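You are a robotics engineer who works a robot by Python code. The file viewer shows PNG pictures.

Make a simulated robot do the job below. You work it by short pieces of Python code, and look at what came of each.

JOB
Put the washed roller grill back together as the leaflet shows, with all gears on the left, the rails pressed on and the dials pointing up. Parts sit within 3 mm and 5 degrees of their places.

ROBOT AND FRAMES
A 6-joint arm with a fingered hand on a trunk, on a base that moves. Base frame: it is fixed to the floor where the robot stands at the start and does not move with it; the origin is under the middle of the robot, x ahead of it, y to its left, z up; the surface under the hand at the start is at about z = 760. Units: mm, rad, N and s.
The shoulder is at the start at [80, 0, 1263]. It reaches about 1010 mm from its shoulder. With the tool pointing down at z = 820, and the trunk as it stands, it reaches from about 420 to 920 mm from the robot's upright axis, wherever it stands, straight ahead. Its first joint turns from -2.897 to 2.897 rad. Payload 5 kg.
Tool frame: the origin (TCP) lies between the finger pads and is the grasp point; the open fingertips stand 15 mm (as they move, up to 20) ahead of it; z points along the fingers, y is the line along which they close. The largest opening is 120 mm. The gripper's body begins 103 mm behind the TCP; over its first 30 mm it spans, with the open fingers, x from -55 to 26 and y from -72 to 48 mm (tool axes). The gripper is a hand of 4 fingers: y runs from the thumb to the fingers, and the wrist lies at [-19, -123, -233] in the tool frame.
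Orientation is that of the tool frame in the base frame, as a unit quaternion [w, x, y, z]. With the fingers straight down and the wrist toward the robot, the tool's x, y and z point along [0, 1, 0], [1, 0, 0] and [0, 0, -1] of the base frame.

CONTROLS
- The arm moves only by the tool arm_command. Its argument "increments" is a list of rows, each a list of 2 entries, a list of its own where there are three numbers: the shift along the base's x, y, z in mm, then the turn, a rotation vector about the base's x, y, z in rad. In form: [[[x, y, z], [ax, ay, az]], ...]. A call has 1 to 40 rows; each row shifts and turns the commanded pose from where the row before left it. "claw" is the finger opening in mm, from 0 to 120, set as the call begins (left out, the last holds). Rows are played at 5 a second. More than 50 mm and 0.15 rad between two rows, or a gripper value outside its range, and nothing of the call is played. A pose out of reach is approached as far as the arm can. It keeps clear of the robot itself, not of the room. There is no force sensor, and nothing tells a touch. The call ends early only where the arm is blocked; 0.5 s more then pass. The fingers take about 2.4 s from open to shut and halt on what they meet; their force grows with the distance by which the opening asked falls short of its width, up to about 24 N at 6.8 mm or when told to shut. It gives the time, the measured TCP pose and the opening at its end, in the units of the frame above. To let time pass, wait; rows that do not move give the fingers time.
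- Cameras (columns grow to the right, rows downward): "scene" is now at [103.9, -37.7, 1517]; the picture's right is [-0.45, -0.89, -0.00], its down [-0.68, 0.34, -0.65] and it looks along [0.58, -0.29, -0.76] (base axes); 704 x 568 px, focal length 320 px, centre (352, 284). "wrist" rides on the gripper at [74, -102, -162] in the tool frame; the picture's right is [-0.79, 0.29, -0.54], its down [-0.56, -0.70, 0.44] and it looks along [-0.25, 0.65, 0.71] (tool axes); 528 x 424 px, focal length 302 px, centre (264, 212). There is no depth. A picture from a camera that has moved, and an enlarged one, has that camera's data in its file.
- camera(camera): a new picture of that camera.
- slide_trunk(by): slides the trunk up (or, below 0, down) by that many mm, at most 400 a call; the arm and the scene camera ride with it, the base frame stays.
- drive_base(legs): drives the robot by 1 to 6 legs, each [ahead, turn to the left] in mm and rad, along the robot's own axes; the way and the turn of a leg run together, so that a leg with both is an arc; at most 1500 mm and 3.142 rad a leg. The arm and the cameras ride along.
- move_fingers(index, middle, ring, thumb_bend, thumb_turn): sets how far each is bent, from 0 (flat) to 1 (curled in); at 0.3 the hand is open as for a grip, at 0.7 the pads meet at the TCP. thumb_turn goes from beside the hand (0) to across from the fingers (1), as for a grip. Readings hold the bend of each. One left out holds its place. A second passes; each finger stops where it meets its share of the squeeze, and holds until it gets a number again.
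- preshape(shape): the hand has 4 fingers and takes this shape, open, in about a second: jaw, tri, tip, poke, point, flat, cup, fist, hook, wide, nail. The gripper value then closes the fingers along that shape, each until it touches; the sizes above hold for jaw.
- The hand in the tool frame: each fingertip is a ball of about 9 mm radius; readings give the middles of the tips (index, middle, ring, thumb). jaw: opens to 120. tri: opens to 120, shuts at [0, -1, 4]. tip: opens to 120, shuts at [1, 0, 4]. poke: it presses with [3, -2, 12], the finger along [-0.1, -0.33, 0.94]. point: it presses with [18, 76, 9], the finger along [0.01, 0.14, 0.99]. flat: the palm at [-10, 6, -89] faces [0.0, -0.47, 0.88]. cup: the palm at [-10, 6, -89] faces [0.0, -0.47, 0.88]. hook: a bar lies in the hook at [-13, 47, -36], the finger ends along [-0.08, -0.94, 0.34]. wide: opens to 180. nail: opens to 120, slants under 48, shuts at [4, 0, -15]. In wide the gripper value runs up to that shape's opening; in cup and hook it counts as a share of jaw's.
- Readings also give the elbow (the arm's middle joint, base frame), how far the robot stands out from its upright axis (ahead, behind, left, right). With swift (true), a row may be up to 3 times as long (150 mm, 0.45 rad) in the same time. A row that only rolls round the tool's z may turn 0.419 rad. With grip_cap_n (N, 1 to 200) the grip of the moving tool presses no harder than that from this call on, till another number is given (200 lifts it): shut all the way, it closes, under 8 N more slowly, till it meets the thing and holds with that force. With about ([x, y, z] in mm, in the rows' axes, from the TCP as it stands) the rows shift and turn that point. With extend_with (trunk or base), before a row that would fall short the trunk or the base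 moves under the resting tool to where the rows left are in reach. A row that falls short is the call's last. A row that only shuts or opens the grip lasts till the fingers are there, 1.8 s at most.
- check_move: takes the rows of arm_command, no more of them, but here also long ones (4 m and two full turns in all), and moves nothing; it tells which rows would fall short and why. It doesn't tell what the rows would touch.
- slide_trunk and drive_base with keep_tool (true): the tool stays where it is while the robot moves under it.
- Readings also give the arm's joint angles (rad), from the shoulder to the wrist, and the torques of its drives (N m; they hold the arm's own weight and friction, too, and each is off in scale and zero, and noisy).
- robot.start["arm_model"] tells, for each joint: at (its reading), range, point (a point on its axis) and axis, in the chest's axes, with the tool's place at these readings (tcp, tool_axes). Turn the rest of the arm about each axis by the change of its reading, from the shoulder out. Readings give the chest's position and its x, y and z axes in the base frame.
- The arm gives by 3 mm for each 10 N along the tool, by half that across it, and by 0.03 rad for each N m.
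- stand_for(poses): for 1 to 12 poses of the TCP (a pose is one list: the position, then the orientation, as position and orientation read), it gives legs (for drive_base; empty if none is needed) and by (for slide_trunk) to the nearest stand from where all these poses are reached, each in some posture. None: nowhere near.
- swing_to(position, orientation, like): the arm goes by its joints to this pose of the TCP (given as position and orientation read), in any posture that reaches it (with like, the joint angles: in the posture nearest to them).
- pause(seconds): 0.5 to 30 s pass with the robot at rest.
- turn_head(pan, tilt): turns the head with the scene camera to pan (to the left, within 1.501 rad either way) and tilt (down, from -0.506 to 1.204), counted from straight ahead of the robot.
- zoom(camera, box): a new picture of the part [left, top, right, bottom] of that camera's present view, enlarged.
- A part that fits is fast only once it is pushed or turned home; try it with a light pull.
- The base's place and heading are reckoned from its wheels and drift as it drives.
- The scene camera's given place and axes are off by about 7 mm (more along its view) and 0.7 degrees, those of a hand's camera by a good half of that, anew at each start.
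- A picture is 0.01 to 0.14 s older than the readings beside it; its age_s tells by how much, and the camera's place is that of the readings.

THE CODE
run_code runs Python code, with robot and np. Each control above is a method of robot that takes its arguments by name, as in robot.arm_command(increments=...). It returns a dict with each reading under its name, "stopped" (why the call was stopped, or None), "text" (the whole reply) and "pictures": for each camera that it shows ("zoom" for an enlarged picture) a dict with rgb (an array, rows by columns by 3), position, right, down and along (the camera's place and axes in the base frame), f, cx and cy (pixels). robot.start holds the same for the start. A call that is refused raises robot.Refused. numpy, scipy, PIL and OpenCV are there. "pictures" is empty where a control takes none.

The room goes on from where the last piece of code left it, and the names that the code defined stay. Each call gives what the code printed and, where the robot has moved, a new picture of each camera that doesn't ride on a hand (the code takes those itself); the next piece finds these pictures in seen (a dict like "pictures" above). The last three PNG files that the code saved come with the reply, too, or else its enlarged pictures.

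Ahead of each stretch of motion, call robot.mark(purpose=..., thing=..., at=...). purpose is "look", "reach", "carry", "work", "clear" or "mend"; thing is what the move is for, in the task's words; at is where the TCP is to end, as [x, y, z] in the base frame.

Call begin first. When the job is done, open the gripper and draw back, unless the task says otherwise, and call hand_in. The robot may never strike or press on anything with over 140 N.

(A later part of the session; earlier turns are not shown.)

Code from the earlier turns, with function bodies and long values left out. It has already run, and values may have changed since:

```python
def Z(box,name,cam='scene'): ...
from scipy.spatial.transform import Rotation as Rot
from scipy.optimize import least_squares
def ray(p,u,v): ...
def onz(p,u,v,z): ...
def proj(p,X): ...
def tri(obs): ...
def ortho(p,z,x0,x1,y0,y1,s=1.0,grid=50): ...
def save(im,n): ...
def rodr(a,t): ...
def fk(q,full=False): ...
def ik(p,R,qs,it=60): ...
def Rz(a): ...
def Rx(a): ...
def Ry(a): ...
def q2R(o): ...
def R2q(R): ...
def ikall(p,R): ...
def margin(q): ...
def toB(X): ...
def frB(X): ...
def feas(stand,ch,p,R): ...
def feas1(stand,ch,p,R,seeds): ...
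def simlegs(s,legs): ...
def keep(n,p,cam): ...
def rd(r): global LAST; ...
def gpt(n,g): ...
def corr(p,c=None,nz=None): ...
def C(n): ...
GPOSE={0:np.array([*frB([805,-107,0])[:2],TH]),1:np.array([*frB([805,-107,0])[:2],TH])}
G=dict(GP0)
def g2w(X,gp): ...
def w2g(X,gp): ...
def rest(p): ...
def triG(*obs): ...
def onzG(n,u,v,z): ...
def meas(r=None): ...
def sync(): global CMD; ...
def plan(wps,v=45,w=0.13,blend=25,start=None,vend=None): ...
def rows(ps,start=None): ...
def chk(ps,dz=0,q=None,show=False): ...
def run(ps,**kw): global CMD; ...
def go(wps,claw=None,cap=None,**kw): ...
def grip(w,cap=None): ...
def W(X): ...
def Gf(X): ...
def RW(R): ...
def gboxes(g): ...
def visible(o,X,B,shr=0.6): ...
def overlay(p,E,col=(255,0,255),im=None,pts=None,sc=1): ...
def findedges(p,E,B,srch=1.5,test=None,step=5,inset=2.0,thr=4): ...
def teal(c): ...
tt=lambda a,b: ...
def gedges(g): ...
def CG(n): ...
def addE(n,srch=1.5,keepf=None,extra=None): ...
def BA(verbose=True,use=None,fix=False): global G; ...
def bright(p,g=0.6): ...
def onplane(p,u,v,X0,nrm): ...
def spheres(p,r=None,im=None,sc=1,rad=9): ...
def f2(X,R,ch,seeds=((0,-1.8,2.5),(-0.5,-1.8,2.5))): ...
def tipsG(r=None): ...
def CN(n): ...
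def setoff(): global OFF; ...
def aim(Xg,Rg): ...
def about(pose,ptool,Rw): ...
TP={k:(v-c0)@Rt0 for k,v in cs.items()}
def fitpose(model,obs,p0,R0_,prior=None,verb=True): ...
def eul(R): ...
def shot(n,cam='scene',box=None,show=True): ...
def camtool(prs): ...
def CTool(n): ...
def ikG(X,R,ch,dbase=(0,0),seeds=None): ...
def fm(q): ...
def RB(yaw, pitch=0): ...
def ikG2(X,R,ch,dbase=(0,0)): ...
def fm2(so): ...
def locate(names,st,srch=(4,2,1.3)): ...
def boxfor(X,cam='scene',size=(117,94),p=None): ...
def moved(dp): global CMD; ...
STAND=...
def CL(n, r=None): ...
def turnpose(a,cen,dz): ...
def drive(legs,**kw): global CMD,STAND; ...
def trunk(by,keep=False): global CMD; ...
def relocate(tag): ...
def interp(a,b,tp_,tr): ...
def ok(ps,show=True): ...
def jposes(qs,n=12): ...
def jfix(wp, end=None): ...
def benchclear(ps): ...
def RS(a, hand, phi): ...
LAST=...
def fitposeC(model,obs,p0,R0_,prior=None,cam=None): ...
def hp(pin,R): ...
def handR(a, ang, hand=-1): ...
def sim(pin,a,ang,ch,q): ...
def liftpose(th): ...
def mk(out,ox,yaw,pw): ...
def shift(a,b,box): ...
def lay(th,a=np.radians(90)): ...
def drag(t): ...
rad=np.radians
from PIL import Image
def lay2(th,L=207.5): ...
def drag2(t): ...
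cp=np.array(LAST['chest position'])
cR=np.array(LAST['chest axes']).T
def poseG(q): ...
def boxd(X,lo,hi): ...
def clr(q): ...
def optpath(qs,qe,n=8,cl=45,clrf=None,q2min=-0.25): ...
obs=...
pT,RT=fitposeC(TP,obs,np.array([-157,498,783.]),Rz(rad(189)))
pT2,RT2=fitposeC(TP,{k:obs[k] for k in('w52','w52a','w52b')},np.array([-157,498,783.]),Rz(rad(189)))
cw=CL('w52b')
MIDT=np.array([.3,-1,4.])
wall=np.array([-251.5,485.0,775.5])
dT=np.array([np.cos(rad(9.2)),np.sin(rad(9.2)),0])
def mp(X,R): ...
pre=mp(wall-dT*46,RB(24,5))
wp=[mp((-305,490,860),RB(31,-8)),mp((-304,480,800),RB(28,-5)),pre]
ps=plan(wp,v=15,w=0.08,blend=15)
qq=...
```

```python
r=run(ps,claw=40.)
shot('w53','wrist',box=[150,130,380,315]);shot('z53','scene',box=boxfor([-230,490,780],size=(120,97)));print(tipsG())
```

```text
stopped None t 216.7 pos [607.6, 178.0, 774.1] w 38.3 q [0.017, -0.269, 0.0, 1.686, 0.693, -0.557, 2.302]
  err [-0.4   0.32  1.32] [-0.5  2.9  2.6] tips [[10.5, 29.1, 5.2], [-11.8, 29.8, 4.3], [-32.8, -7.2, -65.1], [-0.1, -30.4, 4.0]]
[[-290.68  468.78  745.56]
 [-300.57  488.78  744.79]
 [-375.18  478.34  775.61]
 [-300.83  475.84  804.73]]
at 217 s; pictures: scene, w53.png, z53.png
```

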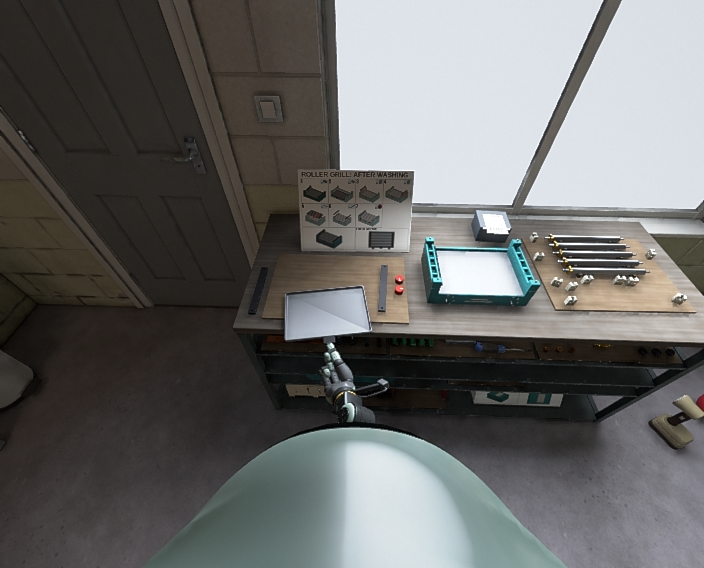

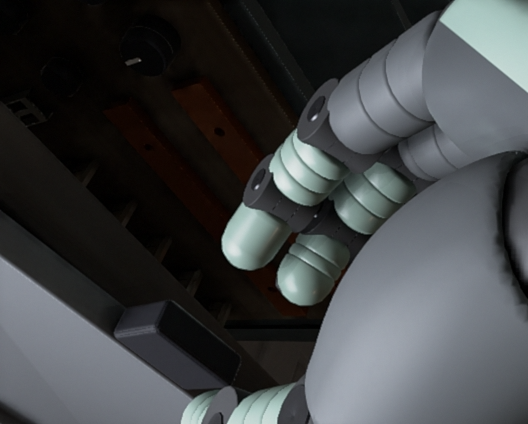

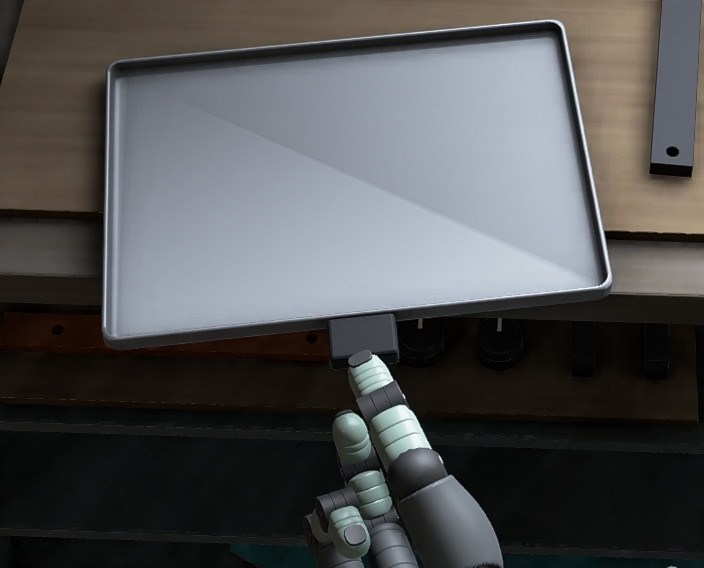

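```python
HM={'tR':np.array([119,17,0.]),'bR':np.array([119,17,-11.]),'tL':np.array([119,-17,0.]),'bL':np.array([119,-17,-11.]),'iR':np.array([94,17,0.])}
HM.update(TP)
pH,RH=fitposeC(HM,{'w53':{'tR':(156,332),'bR':(171,299),'tL':(234,388),'bL':(242,354),'iR':(114,335)}},pT,RT,prior=np.array([3,3,3,.002,.002,.004]))
print(pH,eul(RH),pH+RH@[95,0,-6])
print(onzG('z53',331,360,782),onzG('z53',397,354,782),onzG('z53',330,318,782),onzG('z53',393,314,782))
save('ov',spheres(CN('z53'))) if 0 else Image.fromarray(spheres(CN('z53'))).save('ov.png')
```

```text
w53 [[0.5, -0.8], [0.5, -0.0], [-0.8, -0.3], [0.5, 1.0], [-0.8, 0.3]]
   sd [1.55 1.44 0.88 0.11 0.11 0.22]
[-158.02  500.64  779.42] [  -0.01   -0.32 -170.9 ] [-251.86  485.6   773.95]
[-277.78  496.34  782.  ] [-273.02  462.68  782.  ] [-252.93  499.23  782.  ] [-249.3   466.49  782.  ]
at 217 s; pictures: ov.png
```

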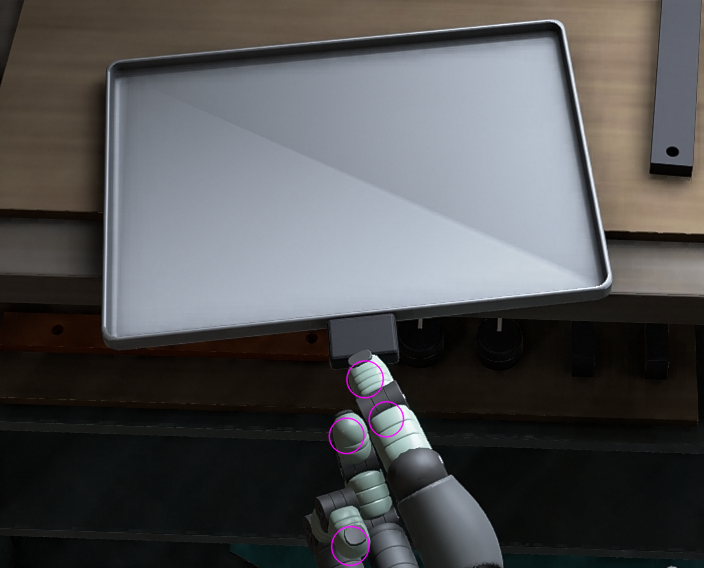

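```python
setoff();wall=np.array([-251.9,485.2,775.0])
g=mp(wall-dT*2.5,RB(21,16))
ps=plan([mp(wall-dT*22,RB(22,13)),g],v=10,w=0.05,blend=8);print(ok(ps))
r=run(ps);print(tipsG())
shot('w54','wrist',box=[150,130,380,315])
```

```text
rows 7 bad [] min margin 0.73 max step 0.15 elbow z 960 q end [-0.04 -0.16  0.    1.44  1.28 -0.29  1.77]
every row is in reach
True
stopped None t 218.4 pos [654.0, 171.5, 771.5] w 38.3 q [-0.035, -0.159, 0.0, 1.433, 1.29, -0.293, 1.754]
  err [ 1.55  1.01 -0.12] [-0.2 -0.8  0.7] tips [[10.5, 29.1, 5.2], [-11.8, 29.8, 4.3], [-32.8, -7.2, -65.1], [-0.1, -30.4, 4.0]]
[[-240.22  479.99  745.01]
 [-248.8   500.59  744.09]
 [-328.2   492.76  760.25]
 [-260.59  483.55  801.81]]
at 218 s; pictures: scene, w54.png
```

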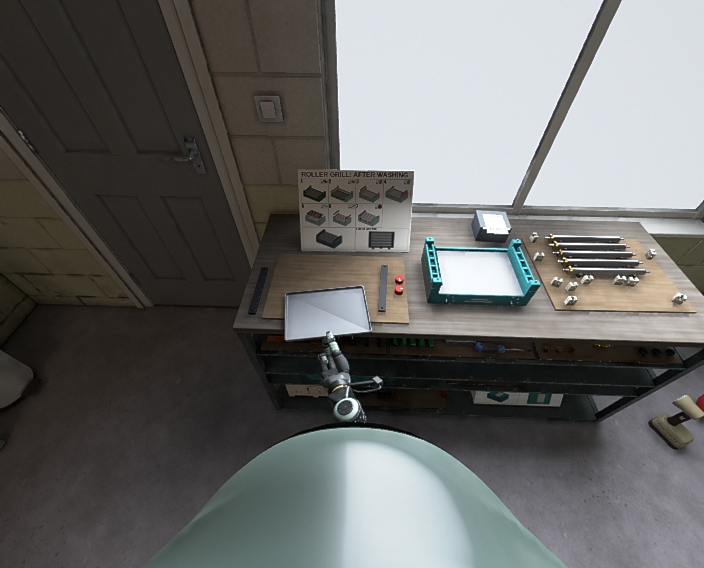

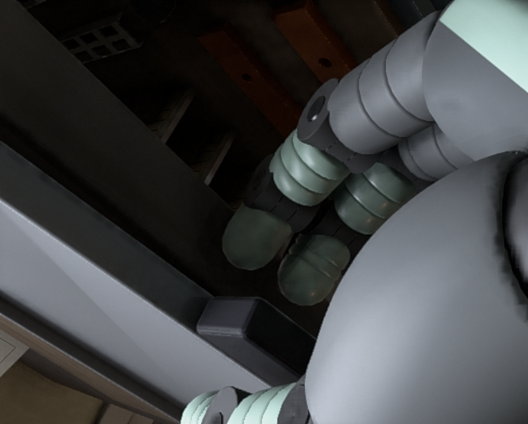

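```python
r=grip(0,cap=200);print(tipsG())
shot('w55','wrist',box=[100,130,380,355]);shot('z55','scene',box=boxfor([-170,490,780],size=(120,97)));
```

```text
stopped None t 221.4 pos [653.6, 169.6, 770.9] w 7.4 q [-0.035, -0.161, 0.0, 1.438, 1.258, -0.297, 1.785]
  err [ 1.15 -0.89 -0.72] [0.3 8.3 3.8] tips [[11.7, 11.1, 5.0], [-10.4, 10.7, 4.1], [-32.9, -6.8, -77.8], [0.0, -15.8, 3.8]]
[[-244.44  475.1   761.56]
 [-253.3   495.37  761.72]
 [-339.38  486.33  756.43]
 [-256.51  482.96  787.14]]
at 221 s; pictures: scene, w55.png, z55.png
```

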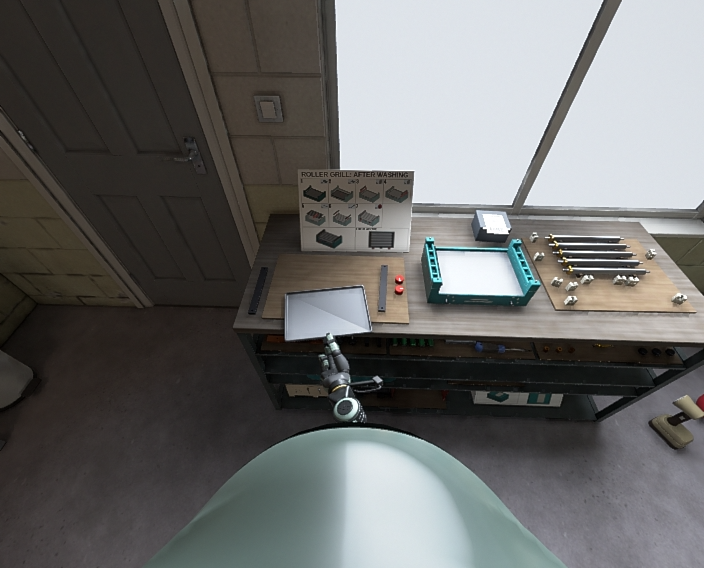

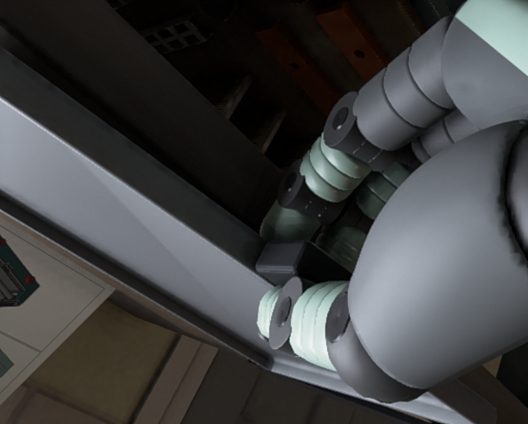

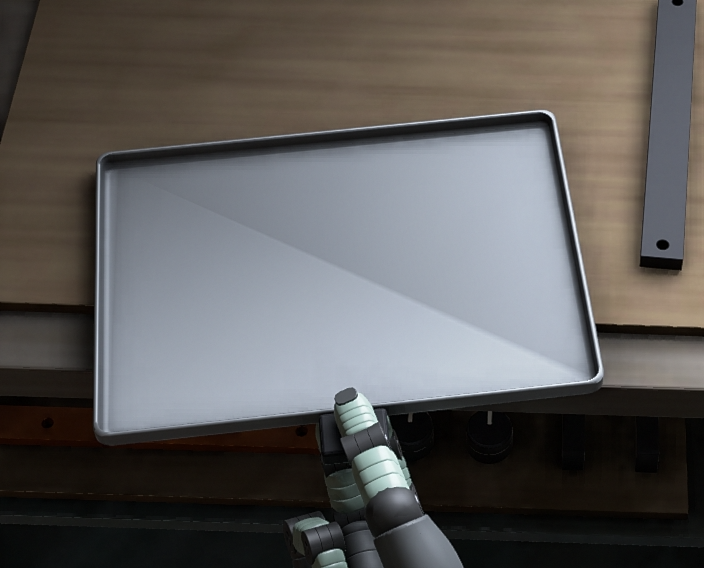

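```python
setoff();P_,R_=meas();Xg=Gf(P_);Rg=RW(np.eye(3)).T@R_
robot.mark(purpose='carry',thing='tray',at=W(np.array([-165,0,829.])).tolist())
r=go([aim(Xg+[0,0,25],Rg)],v=7);print(tipsG())
shot('w56','wrist');shot('z56','scene',box=boxfor([-170,490,790],size=(120,97)));
```

```text
rows 6 bad [] min margin 0.97 max step 0.06 elbow z 960 q end [-0.04 -0.18  0.    1.54  1.06 -0.32  2.  ]
stopped None t 223.1 pos [651.6, 171.3, 797.2] w 7.4 q [-0.035, -0.183, 0.0, 1.534, 1.07, -0.323, 1.983]
  err [-0.85  0.81  0.58] [-2.2 -1.6  7.5] tips [[12.1, 10.8, 5.4], [-10.4, 10.7, 4.1], [-33.0, -6.1, -77.3], [0.0, -15.8, 3.8]]
[[-246.36  475.79  788.36]
 [-255.71  496.3   788.06]
 [-341.11  487.28  781.36]
 [-259.14  483.85  813.43]]
at 223 s; pictures: scene, w56.png, z56.png
```

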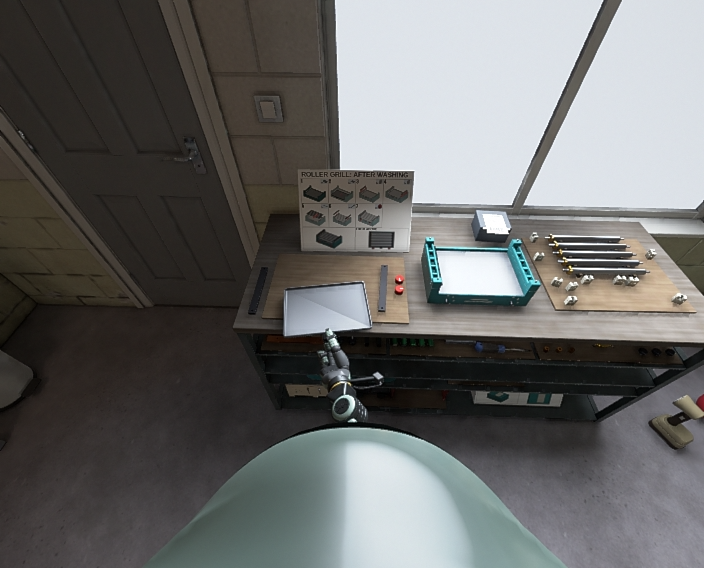

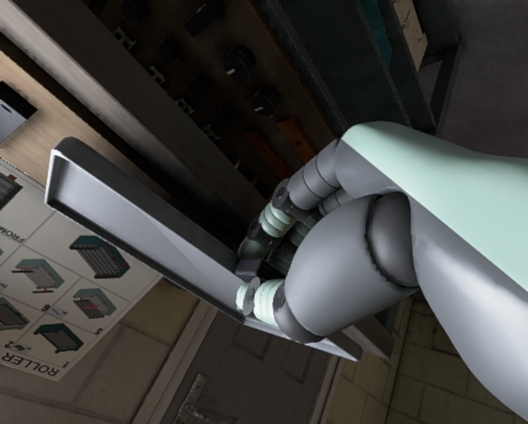

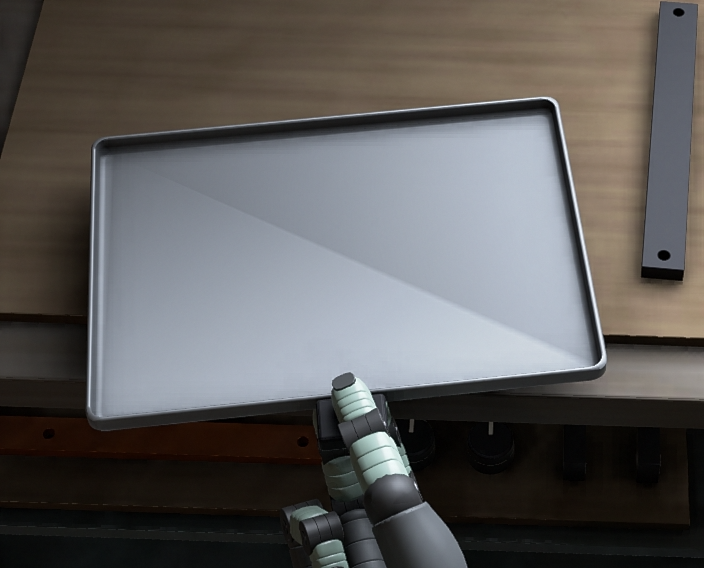

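```python
p=shot('w56a','wrist',box=[20,120,140,216]);p=shot('w56b','wrist',box=[220,270,380,398]);
```

```text
at 223 s; pictures: w56a.png, w56b.png
```

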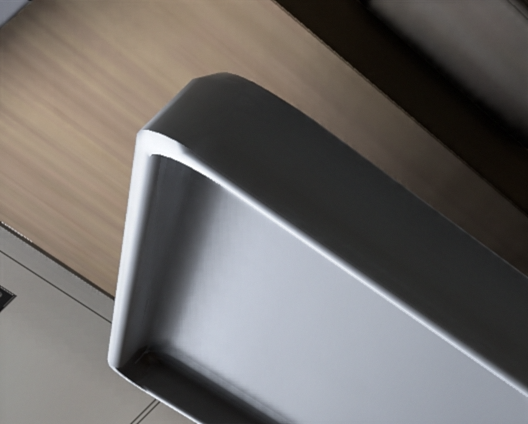

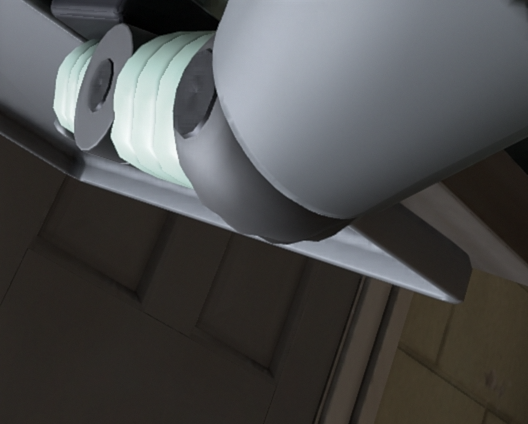

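```python
obs={'w56a':{'BL':(141,135),'FL':(109,365)},'w56b':{'FR':(76,178),'BR':(458,303)},'z56':{'FR':(94,140),'FL':(555,99),'BL':(605,363),'BR':(88,420)}}
pT,RT=fitposeC(TP,obs,np.array([-157,498,806.]),Rz(rad(189)));print(pT,eul(RT))
pT2,RT2=fitposeC(TP,{k:obs[k] for k in('w56a','w56b')},np.array([-157,498,806.]),Rz(rad(189)));print(pT2,eul(RT2))
pT3,RT3=fitposeC(TP,{k:obs[k] for k in('z56',)},np.array([-157,498,806.]),Rz(rad(189)));print(pT3,eul(RT3))
for k in ('FR','FL','BL','BR'): print(k,pT2+RT2@TP[k])
```

```text
w56a [[-0.8, -0.6], [0.1, 0.7]]
   w56b [[-2.0, -1.1], [-0.8, 0.2]]
   z56 [[-1.5, 1.4], [-2.3, 0.1], [-0.3, 1.9], [-0.9, 0.3]]
   sd [0.37 0.22 0.24 0.11 0.13 0.11]
[-159.6   498.87  807.41] [   0.01    0.28 -170.91]
   w56a [[-0.1, -0.4], [0.4, 0.8]]
   w56b [[-1.2, -1.1], [0.5, 0.5]]
   sd [0.56 0.27 0.24 0.11 0.14 0.16]
[-160.76  499.14  807.34] [   0.08    0.27 -171.01]
   z56 [[0.3, 0.7], [-0.6, -0.8], [0.5, 0.9], [-0.2, -0.8]]
   sd [1.62 0.48 2.23 0.41 0.42 0.23]
[-158.97  497.85  808.13] [   0.46    0.12 -171.21]
FR [-90.61 644.77 807.58]
FL [-48.84 383.04 807.98]
BL [-231.06  352.84  807.1 ]
BR [-272.54  615.89  806.7 ]
at 223 s; pictures: none, as the robot has not moved
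```

```python
P_,R_=meas();Xg=Gf(P_);Rg=RW(np.eye(3)).T@R_
TT=(Rg.T@(pT2-Xg),Rg.T@RT2);print(TT[0])
def trayTCP(c,yaw,pitch=0,roll=0):
    RTt=Rz(rad(yaw))@Ry(rad(-pitch))@Rx(rad(roll))@Rz(np.pi);R=RTt@TT[1].T;return np.array(c,float)-R@TT[0],R
def trayclr(c,yaw):
    # distance of grill's front-left corner and front face to tray rectangle
    pts=np.array([[-104,y] for y in np.linspace(-165,165,34)]+[[x,165] for x in np.linspace(-104,104,10)])-np.array(c[:2]);pts=pts@Rz(rad(yaw))[:2,:2]
    d=np.abs(pts)-[95,135];return (np.linalg.norm(np.maximum(d,0),axis=1)+np.minimum(d.max(1),0)).min()
path=[((-165,485,832),9),((-178,420,840),8),((-196,350,840),4),((-213,305,840),1),((-219,250,840),0),((-220,120,839),0),((-220,0,838),0)]
qq=np.array(LAST['joint angles'])
for c,yw in path:
    X,R=trayTCP(c,yw);qq,e=ik(cR.T@(W(X)-cp),cR.T@RW(R),qq);print(c,yw,np.round(X),round(trayclr(c,yw)),qq,e<1e-3)
for x in (-180,-120,-70,-60):
    X,R=trayTCP((x,0,836),0);qq,e=ik(cR.T@(W(X)-cp),cR.T@RW(R),qq);print(x,np.round(X),qq,e<1e-3)
```

```text
[21.44 17.3  95.41]
(-165, 485, 832) 9 [-263.  470.  822.] 191 [ 0.01 -0.22  0.    1.64  0.95 -0.41  2.1 ] True
(-178, 420, 840) 8 [-276.  407.  830.] 128 [ 0.23 -0.24  0.    1.69  1.09 -0.59  1.92] True
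(-196, 350, 840) 4 [-295.  344.  830.] 56 [ 0.42 -0.26  0.    1.71  1.15 -0.69  1.82] True
(-213, 305, 840) 1 [-312.  304.  830.] 13 [ 0.54 -0.28  0.    1.72  1.17 -0.76  1.78] True
(-219, 250, 840) 0 [-318.  250.  830.] 20 [ 0.71 -0.23  0.    1.68  1.2  -0.9   1.72] True
(-220, 120, 839) 0 [-319.  120.  829.] 21 [ 0.98  0.01  0.    1.45  1.22 -1.15  1.6 ] True
(-220, 0, 838) 0 [-319.    0.  828.] 21 [ 1.13  0.29  0.    1.08  1.25 -1.26  1.47] True
-180 [-279.    0.  826.] [ 1.06  0.35  0.    0.98  1.27 -1.18  1.45] True
-120 [-219.    0.  826.] [ 0.96  0.47  0.    0.78  1.32 -1.07  1.4 ] True
-70 [-169.    0.  826.] [ 0.89  0.64  0.    0.48  1.42 -0.98  1.26] True
-60 [-159.    0.  826.] [ 0.88  0.7   0.    0.35  1.47 -0.96  1.18] True
at 223 s; pictures: none, as the robot has not moved
```

```python
setoff()
path=[((-163,488,830),9),((-176,420,840),7),((-198,345,840),2),((-212,300,840),0),((-218,250,840),0),((-219,120,839),0),((-216,0,838),0)]
ps=plan([aim(*trayTCP(c,yw)) for c,yw in path],v=24,w=0.06,blend=20)
mm=[]
for p,R in ps:
    Rg_=RW(np.eye(3)).T@R;c=Gf(p)+Rg_@TT[0];mm.append(trayclr(c,eul(Rg_@TT[1]@Rz(np.pi))[2]))
print(np.round(mm));good=ok(ps)
if good and min(mm)>9:
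    r=run(ps);shot('w57','wrist');shot('z57','scene',box=boxfor([-130,0,830],size=(160,129)));print(tipsG())
```

```text
[199. 188. 165. 142. 118.  93.  67.  41.  16.  14.  16.  18.  19.  19.  19.  19.  19.  18.  17.  17.  16.  15.  15.  15.]
rows 24 bad [] min margin 0.76 max step 0.08 elbow z 959 q end [ 1.12  0.29  0.    1.08  1.25 -1.25  1.47]
every row is in reach
stopped None t 228.3 pos [435.6, -263.6, 829.4] w 7.4 q [1.117, 0.291, 0.0, 1.073, 1.246, -1.248, 1.471]
  err [3.07 0.39 1.65] [-1.4  0.2  6.1] tips [[12.1, 10.8, 5.4], [-10.4, 10.7, 4.1], [-34.4, -4.9, -78.6], [0.6, -15.6, 3.4]]
[[-300.49   -8.72  820.48]
 [-306.5    13.01  820.25]
 [-393.49   18.74  812.63]
 [-311.86    0.56  845.33]]
at 228 s; pictures: scene, w57.png, z57.png
```

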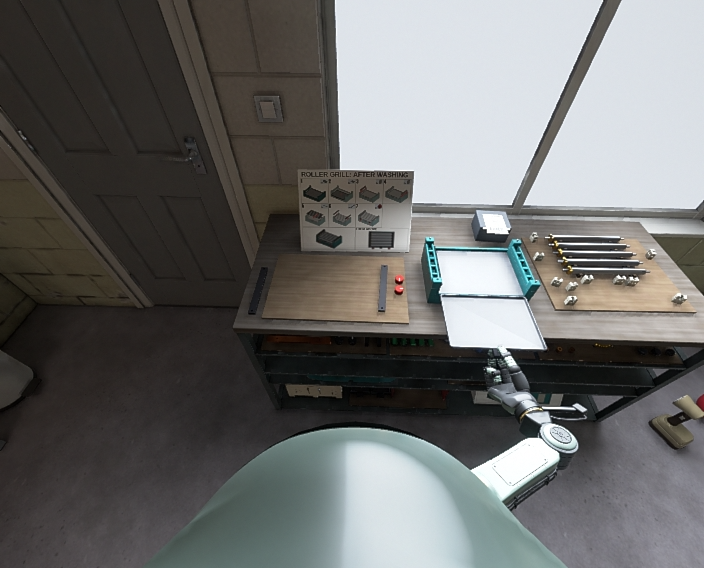

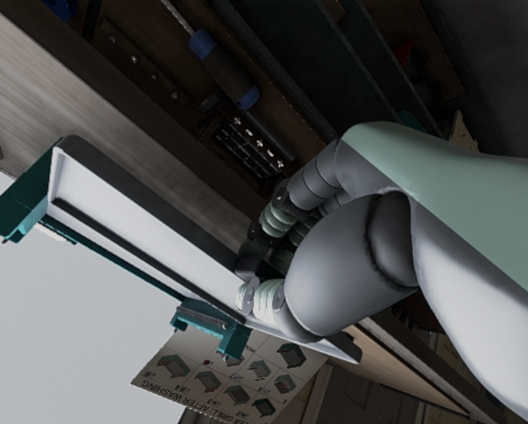

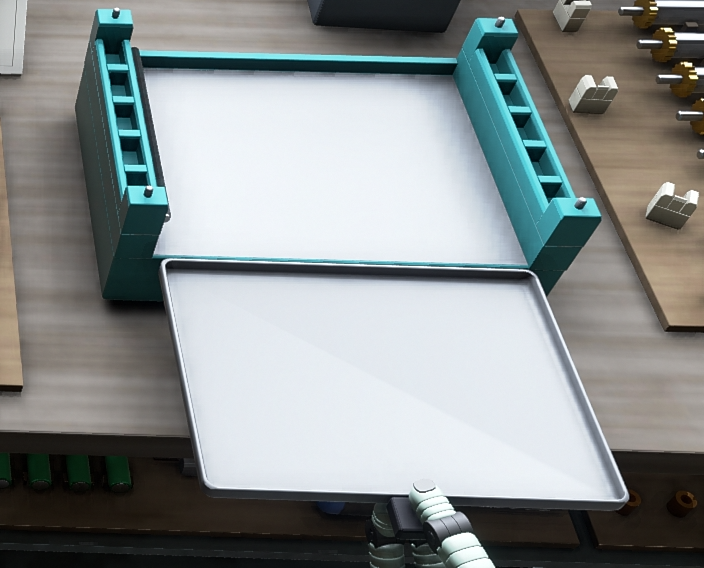

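```python
shot('w57a','wrist',box=[0,130,130,250]);shot('w57b','wrist',box=[160,275,280,371]);shot('z57L','scene',box=boxfor([-100,140,840],size=(60,48)));shot('z57R','scene',box=boxfor([-100,-140,840],size=(60,48)),show=False);
```

```text
at 228 s; pictures: w57a.png, w57b.png, z57L.png
```

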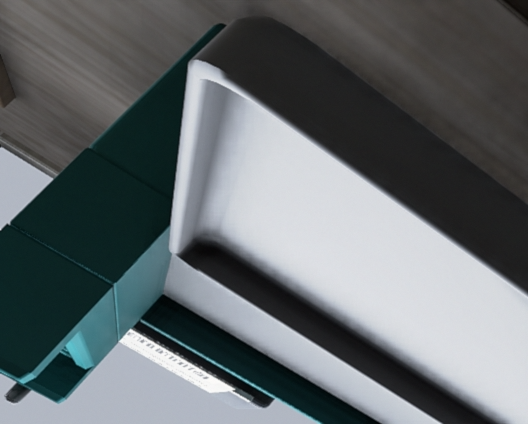

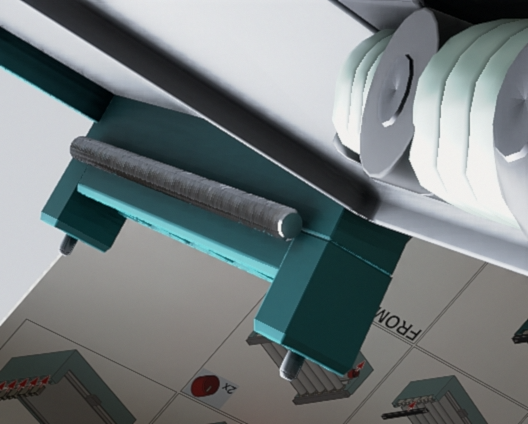

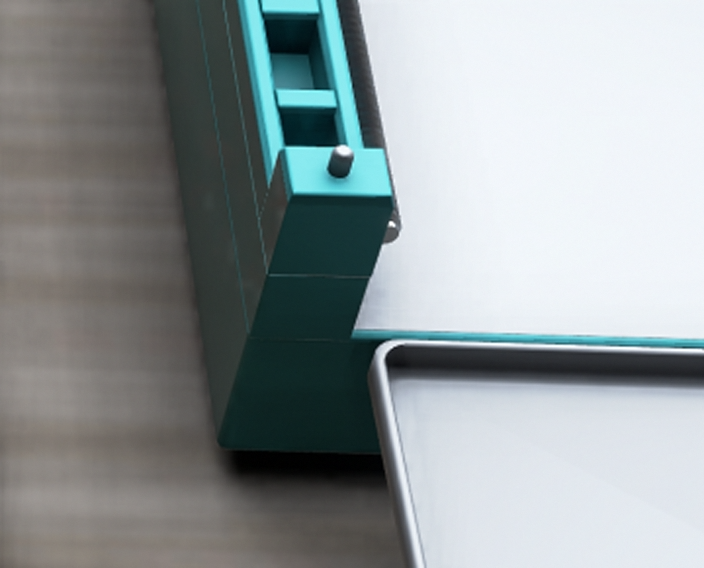

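```python
g0=GPOSE[STAND].copy();relocate('g57');print(GPOSE[STAND]-g0)
def trayE(c,R):
    o=[];r=6;pts=[]
    for cx,cy,a0 in[(95-r,135-r,0),(-95+r,135-r,90),(-95+r,-135+r,180),(95-r,-135+r,270)]:
        for a in np.radians(a0+np.array([0,30,60,90])): pts.append([cx+r*np.cos(a),cy+r*np.sin(a),0])
    pts=np.array(pts)
    for z in(0,-12):
        P=(pts+[0,0,z])@R.T+c;o+=[(P[i],P[(i+1)%16]) for i in range(16)]
    return np.array(o)
def extraE():
    E=[]
    for s in(1,-1):
        for y in(137,164.3): E.append(((-103.9,s*y,821.5),(-103.9,s*y,879)))
        E.append(((-103.9,s*137,821.5),(97.8,s*137,821.5)))
        for sx in(1,-1):E.append(((sx*94.8,s*150.3,879.3),(sx*94.8,s*150.3,887.1)))
    E.append(((-103.9,-137,821.5),(-103.9,137,821.5)));E.append(((97.8,-137,821.5),(97.8,137,821.5)))
    return np.array(E,float)
P_,R_=meas();Xg=Gf(P_);Rg=RW(np.eye(3)).T@R_;cT=Xg+Rg@TT[0];RTn=Rg@TT[1];print(cT,eul(RTn))
ims=[]
for n in('w57a','w57b'):
    c=CL(n);im=overlay(c,np.r_[gedges(G),extraE()],sc=1.5);im=overlay(c,trayE(cT,RTn),col=(255,128,0),im=im,sc=1.5);ims.append(im)
Image.fromarray(np.hstack(ims)).save('ov.png')
ims=[]
for n in('z57L','z57R'):
    c=CG(n);im=overlay(c,np.r_[gedges(G),extraE()]);im=overlay(c,trayE(cT,RTn),col=(255,128,0),im=im);ims.append(im)
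Image.fromarray(np.hstack(ims)).save('ov2.png')
```

```text
grill [ 727.53 -372.31] -20.2 n 345 med 0.13
[ 0.51 -0.07 -0.  ]
[-212.65    0.7   838.87] [ -0.    -0.12 179.92]
at 228 s; pictures: ov.png, ov2.png
```

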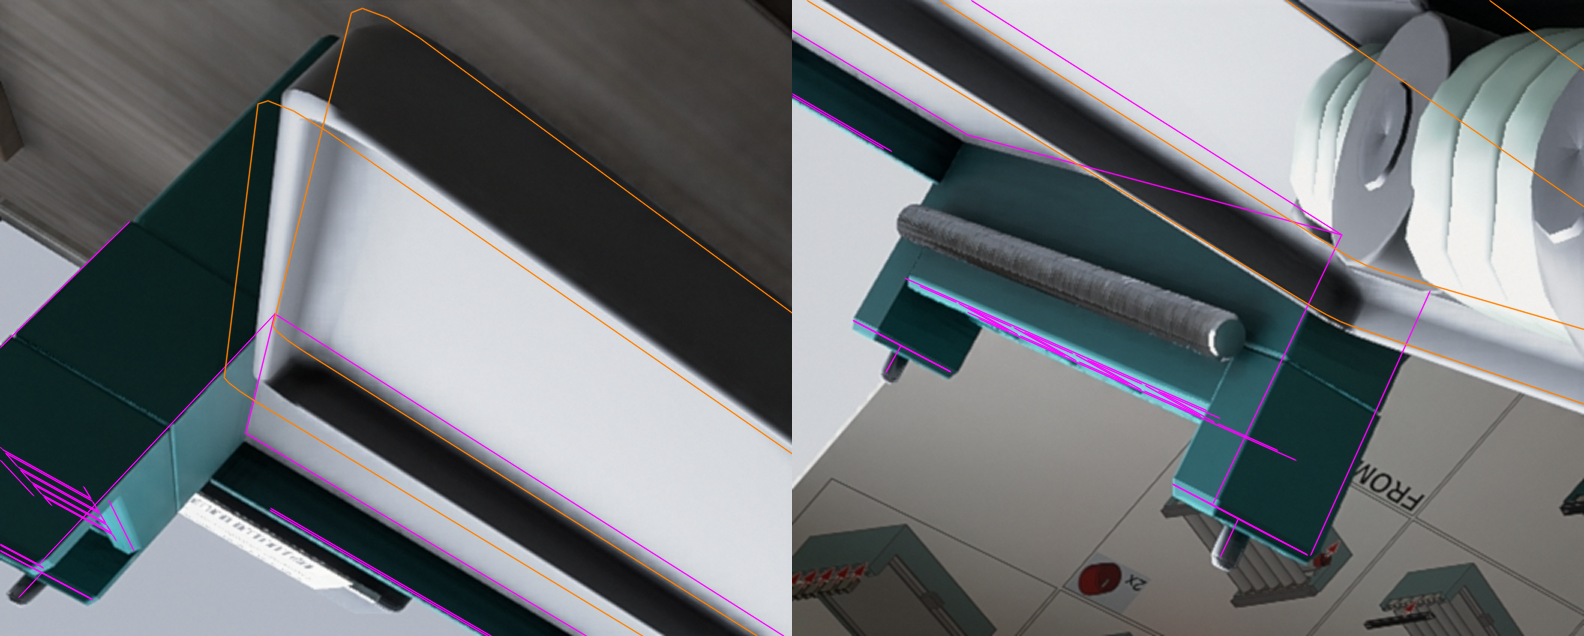

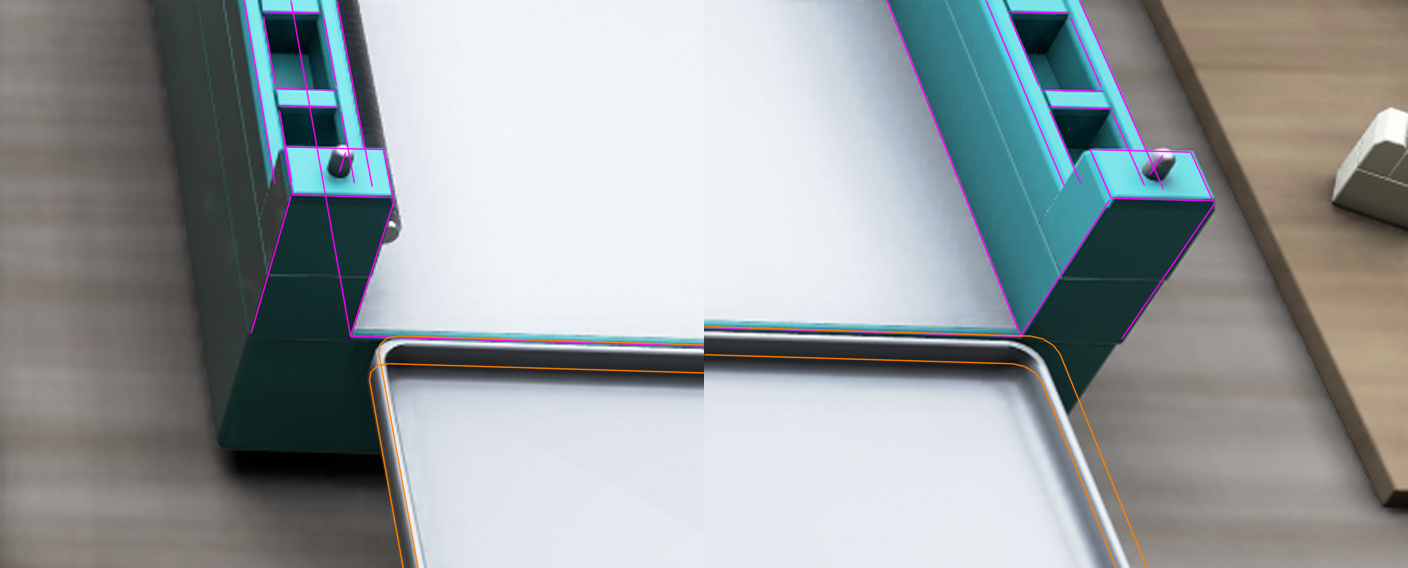

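```python
shot('w57c','wrist',box=[280,300,380,380],show=False)
def trayE2(x):
    c=x[:3];R=Rot.from_euler('xyz',x[3:6],degrees=True).as_matrix();hd,hw=x[6:8]
    E=[((hd,-hw+8,0),(hd,hw-8,0)),((-hd+8,hw,0),(hd-8,hw,0)),((-hd+8,-hw,0),(hd-8,-hw,0)),((-hd+8,hw,-11),(hd-8,hw,-11)),((-hd,-hw+8,-11),(-hd,hw-8,-11))]
    return np.array(E,float)@R.T+c
# hand-picked silhouette points: (picture,edge,u,v)
pts=[('w57a',2,187,85),('w57a',2,171,235),('w57a',0,215,281),('w57a',0,425,422),('w57b',0,30,8),('w57b',0,340,203),('w57b',1,400,228),('w57b',1,526,268),('w57a',4,320,36),('w57a',4,526,190),
 ('z57L',0,420,341),('z57L',0,700,347),('z57L',3,370,385),('z57L',3,402,565),('z57R',0,5,336),('z57R',0,300,342),('z57R',2,346,362),('z57R',2,424,566),('z57',4,215,497),('z57',4,615,510),('z57',2,627,489),('z57',3,199,470)]
def res(x):
    E=trayE2(x);o=[]
    for n,k,u,v in pts:
        c=CL(n) if n[0]=='w' else CG(n);a,b=proj(c,E[k]);t=(b-a)/np.linalg.norm(b-a);o.append(np.cross(t,np.array([u,v])+.5-a)*np.linalg.norm(E[k].mean(0)-c['position'])/c['f'])
    return np.array(o)
r_=least_squares(res,np.r_[-213,2,838.5,0,0,0,95,133.]);print(r_.x,np.round(r_.fun,1))
E=trayE2(r_.x)
ims=[overlay(CL(n),E,col=(255,128,0),sc=1.3) for n in('w57a','w57b')];Image.fromarray(np.hstack(ims)).save('ov.png')
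Image.fromarray(overlay(CG('z57'),E,col=(255,128,0),sc=1.6)).save('ov2.png')
```

```text
[-211.89    0.55  837.06    0.95   -0.48    0.75   92.92  134.07] [ 0.2 -1.  -0.4  2.2 -0.  -0.1  0.6  0.6 -0.  -0.5  0.4  1.  -0.4 -1.1 -1.2 -0.5  0.6 -1.   0.6 -0.4  0.9  1.2]
at 228 s; pictures: ov.png, ov2.png
```

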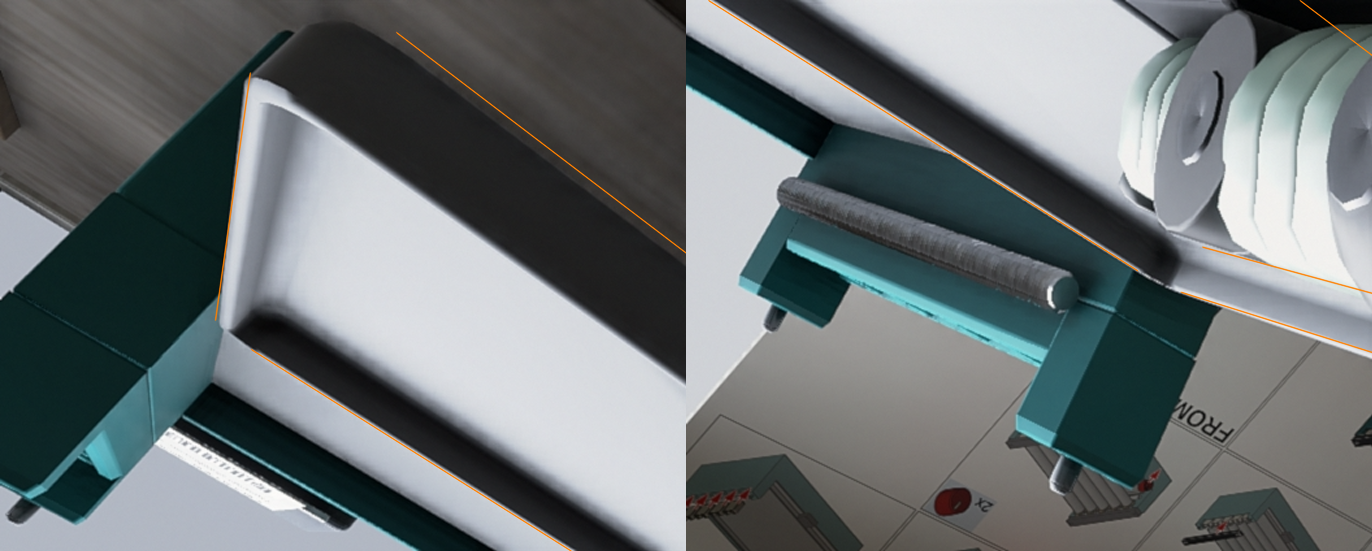

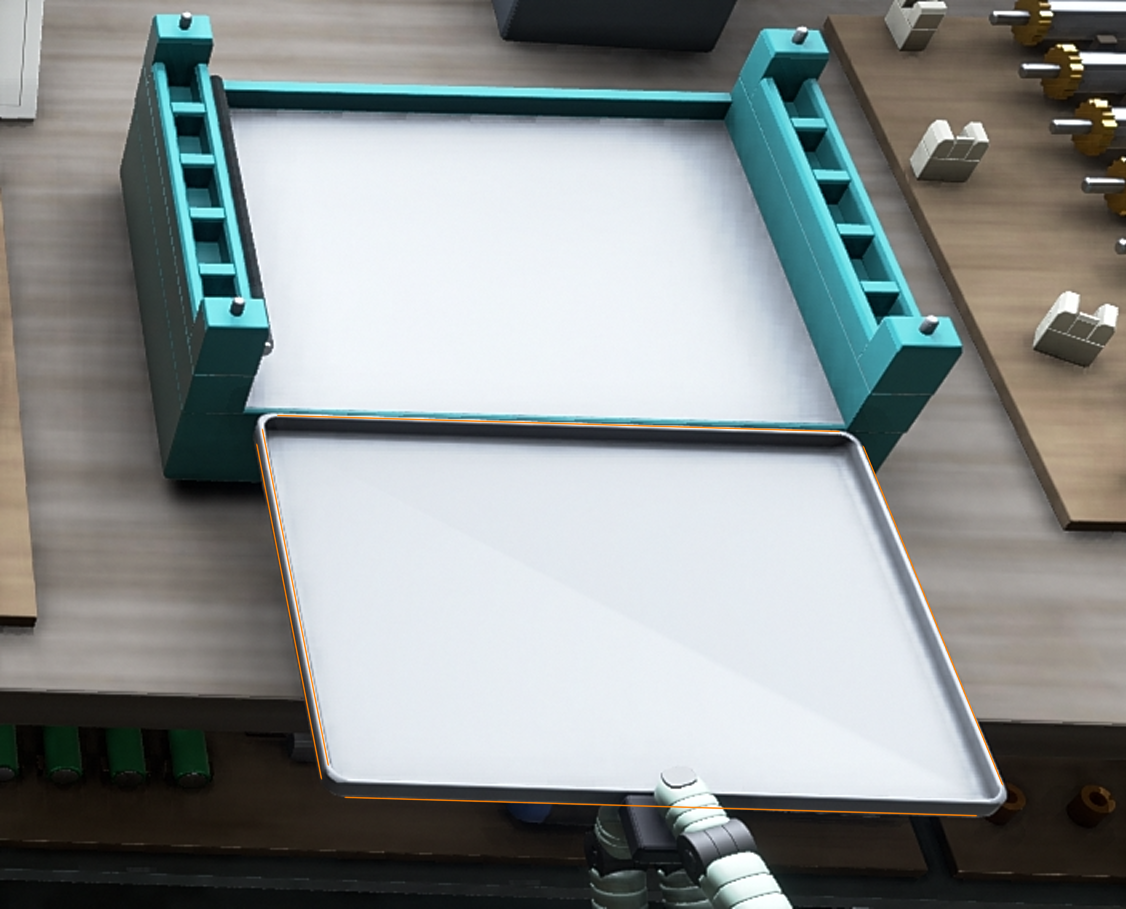

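```python
X,e=tri([(CL('w57b'),289.5,223.5),(CG('z57L'),390.5,231.5)]);print('worm end',X,e,'dia',27*np.linalg.norm(X-CL('w57b')['position'])/CL('w57b')['f'])
cT=r_.x[:3];RTn=Rot.from_euler('xyz',r_.x[3:6],degrees=True).as_matrix()@Rz(np.pi)
TT=(Rg.T@(cT-Xg),Rg.T@RTn)
# finger knuckles: estimate from the scene picture is hard; print bend and tips
print(LAST['bend'],LAST['fingertips'],eul(trayTCP((0,0,0),0)[1]))
shot('w57d','wrist',box=[220,110,420,270]);
```

```text
worm end [-90.08 130.28 849.58] [0.49410407418610813, 0.49410407418599694] dia 9.218805491308336
[0.69, 0.69, 1.0, 0.66, 1.0] [[12.1, 10.8, 5.4], [-10.4, 10.7, 4.1], [-34.4, -4.9, -78.6], [0.6, -15.6, 3.4]] [-74.76  -0.76 -78.53]
at 228 s; pictures: w57d.png
```

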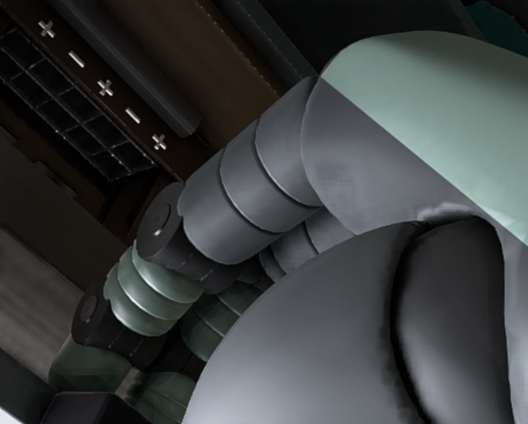

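```python
c=CTool('w57d')
def ray(c,u,v):
    d=c['along']+c['right']*(u+.5-c['cx'])/c['f']+c['down']*(v+.5-c['cy'])/c['f'];return d/np.linalg.norm(d)
X0,R0g=trayTCP((-60,0,836),0);print(X0)
for nm,u,v,xs in[('DIP',88,310,(21,)),('PIP',161,218,(21,)),('PIPout',175,181,(15,21)),('prox',300,88,(12,21)),('hand',345,38,(12,25)),('hand2',420,32,(12,25)),('hand3',525,65,(12,25))]:
    for xx in xs:
        d=ray(c,u,v);t=(xx-c['position'][0])/d[0];Pt=c['position']+t*d;print(nm,np.round(Pt),np.round(R0g@Pt))
```

```text
[-159.66    1.89  829.15]
DIP [21. 23. -7.] [  4. -21. -24.]
PIP [ 21.  40. -32.] [-15. -25. -47.]
PIPout [ 15.  73. -17.] [  6. -15. -75.]
PIPout [ 21.  55. -32.] [-12. -25. -61.]
prox [ 12.  72. -65.] [-41. -22. -86.]
prox [ 21.  46. -80.] [-59. -34. -65.]
hand [ 12.  78. -79.] [-52. -24. -96.]
hand [ 25.  40. -97.] [-76. -42. -63.]
hand2 [  12.   51. -103.] [-81. -30. -76.]
hand2 [  25.   18. -115.] [-99. -46. -47.]
hand3 [  12.   14. -123.] [-110.  -35.  -46.]
hand3 [  25.  -10. -131.] [-122.  -51.  -24.]
at 228 s; pictures: none, as the robot has not moved
```

```python
def ray(p,u,v):
    d=p['along']+p['right']*(u-p['cx'])/p['f']+p['down']*(v-p['cy'])/p['f'];return p['position'],d/np.linalg.norm(d)
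print(onzG('z48',463,177,783.5))
setoff()
ps=plan([aim(*trayTCP((-206,0,837),0)),aim(*trayTCP((-172,0,837),0))],v=8,w=0.02,blend=4)
robot.mark(purpose='work',thing='tray (slide it in)',at=W(trayTCP((-70,0,833),0)[0]).tolist())
if ok(ps): r=run(ps)
P_,R_=meas();Xg=Gf(P_);Rg=RW(np.eye(3)).T@R_;print(Xg+Rg@TT[0],eul(Rg@TT[1]))
shot('w58a','wrist',box=[0,130,150,250]);shot('w58b','wrist',box=[160,275,280,371]);shot('z58','scene',box=boxfor([-110,0,830],size=(130,105)));
```

```text
[ 26.87 439.88 783.5 ]
rows 8 bad [] min margin 0.77 max step 0.02 elbow z 988 q end [ 1.04  0.33  0.    1.02  1.25 -1.15  1.48]
every row is in reach
stopped None t 230.4 pos [471.9, -276.3, 829.4] w 7.4 q [1.042, 0.333, 0.0, 1.028, 1.243, -1.155, 1.492]
  err [1.75 0.84 0.91] [1.4 0.4 2.6] tips [[12.1, 10.8, 5.4], [-10.4, 10.7, 4.1], [-34.4, -4.9, -78.6], [0.6, -15.6, 3.4]]
[-173.4    -0.4   836.14] [ -0.15  -0.07 179.8 ]
at 230 s; pictures: scene, w58a.png, w58b.png, z58.png
```

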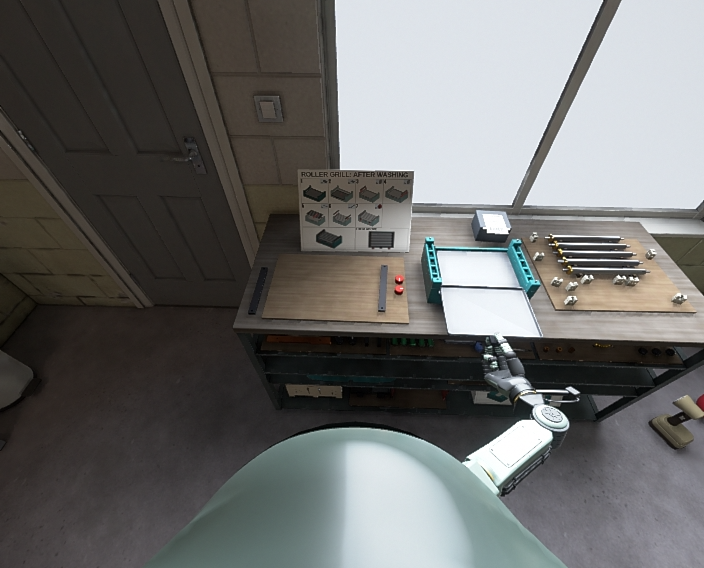

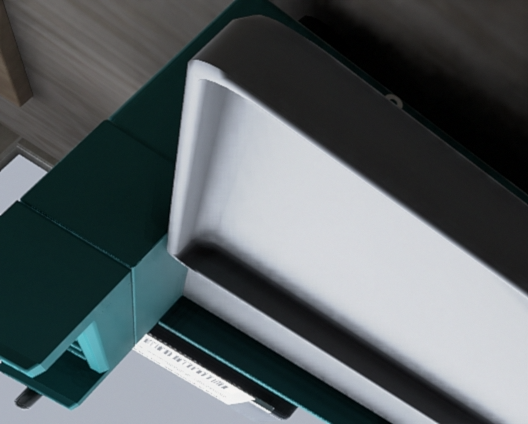

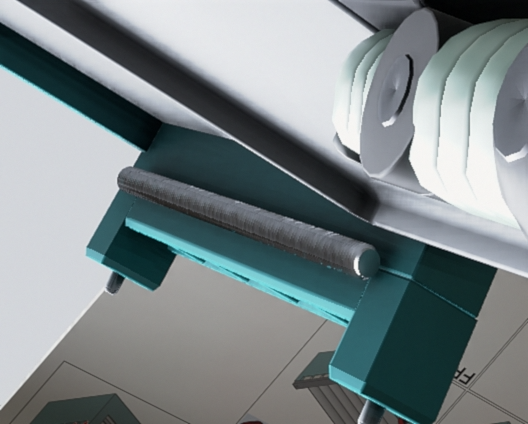

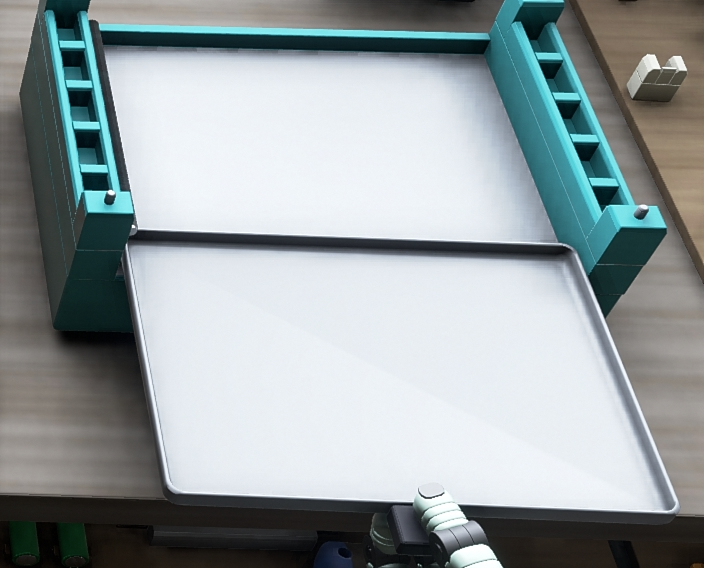

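```python
setoff()
ps=plan([aim(*trayTCP((-90,0,836.5),0)),aim(*trayTCP((-72,0,833),0))],v=13,w=0.02,blend=6)
if ok(ps): r=run(ps)
P_,R_=meas();Xg=Gf(P_);Rg=RW(np.eye(3)).T@R_;print(Xg+Rg@TT[0],eul(Rg@TT[1]))
shot('w59','wrist');shot('w59a','wrist',box=[0,130,150,250]);shot('z59','scene',box=boxfor([-110,0,830],size=(130,105)));
```

```text
rows 10 bad [] min margin 0.56 max step 0.07 elbow z 998 q end [ 0.89  0.58  0.    0.59  1.37 -0.96  1.32]
every row is in reach
stopped None t 232.7 pos [564.9, -313.9, 827.9] w 7.4 q [0.888, 0.586, 0.0, 0.597, 1.353, -0.963, 1.347]
  err [-0.43 -1.78  2.66] [ 7.  10.3 -0.8] tips [[12.1, 10.8, 5.4], [-11.0, 10.7, 4.0], [-34.4, -4.9, -78.6], [0.6, -15.6, 3.4]]
[-73.07  -3.57 833.63] [ -0.1   -0.64 179.81]
at 233 s; pictures: scene, w59.png, w59a.png, z59.png
```

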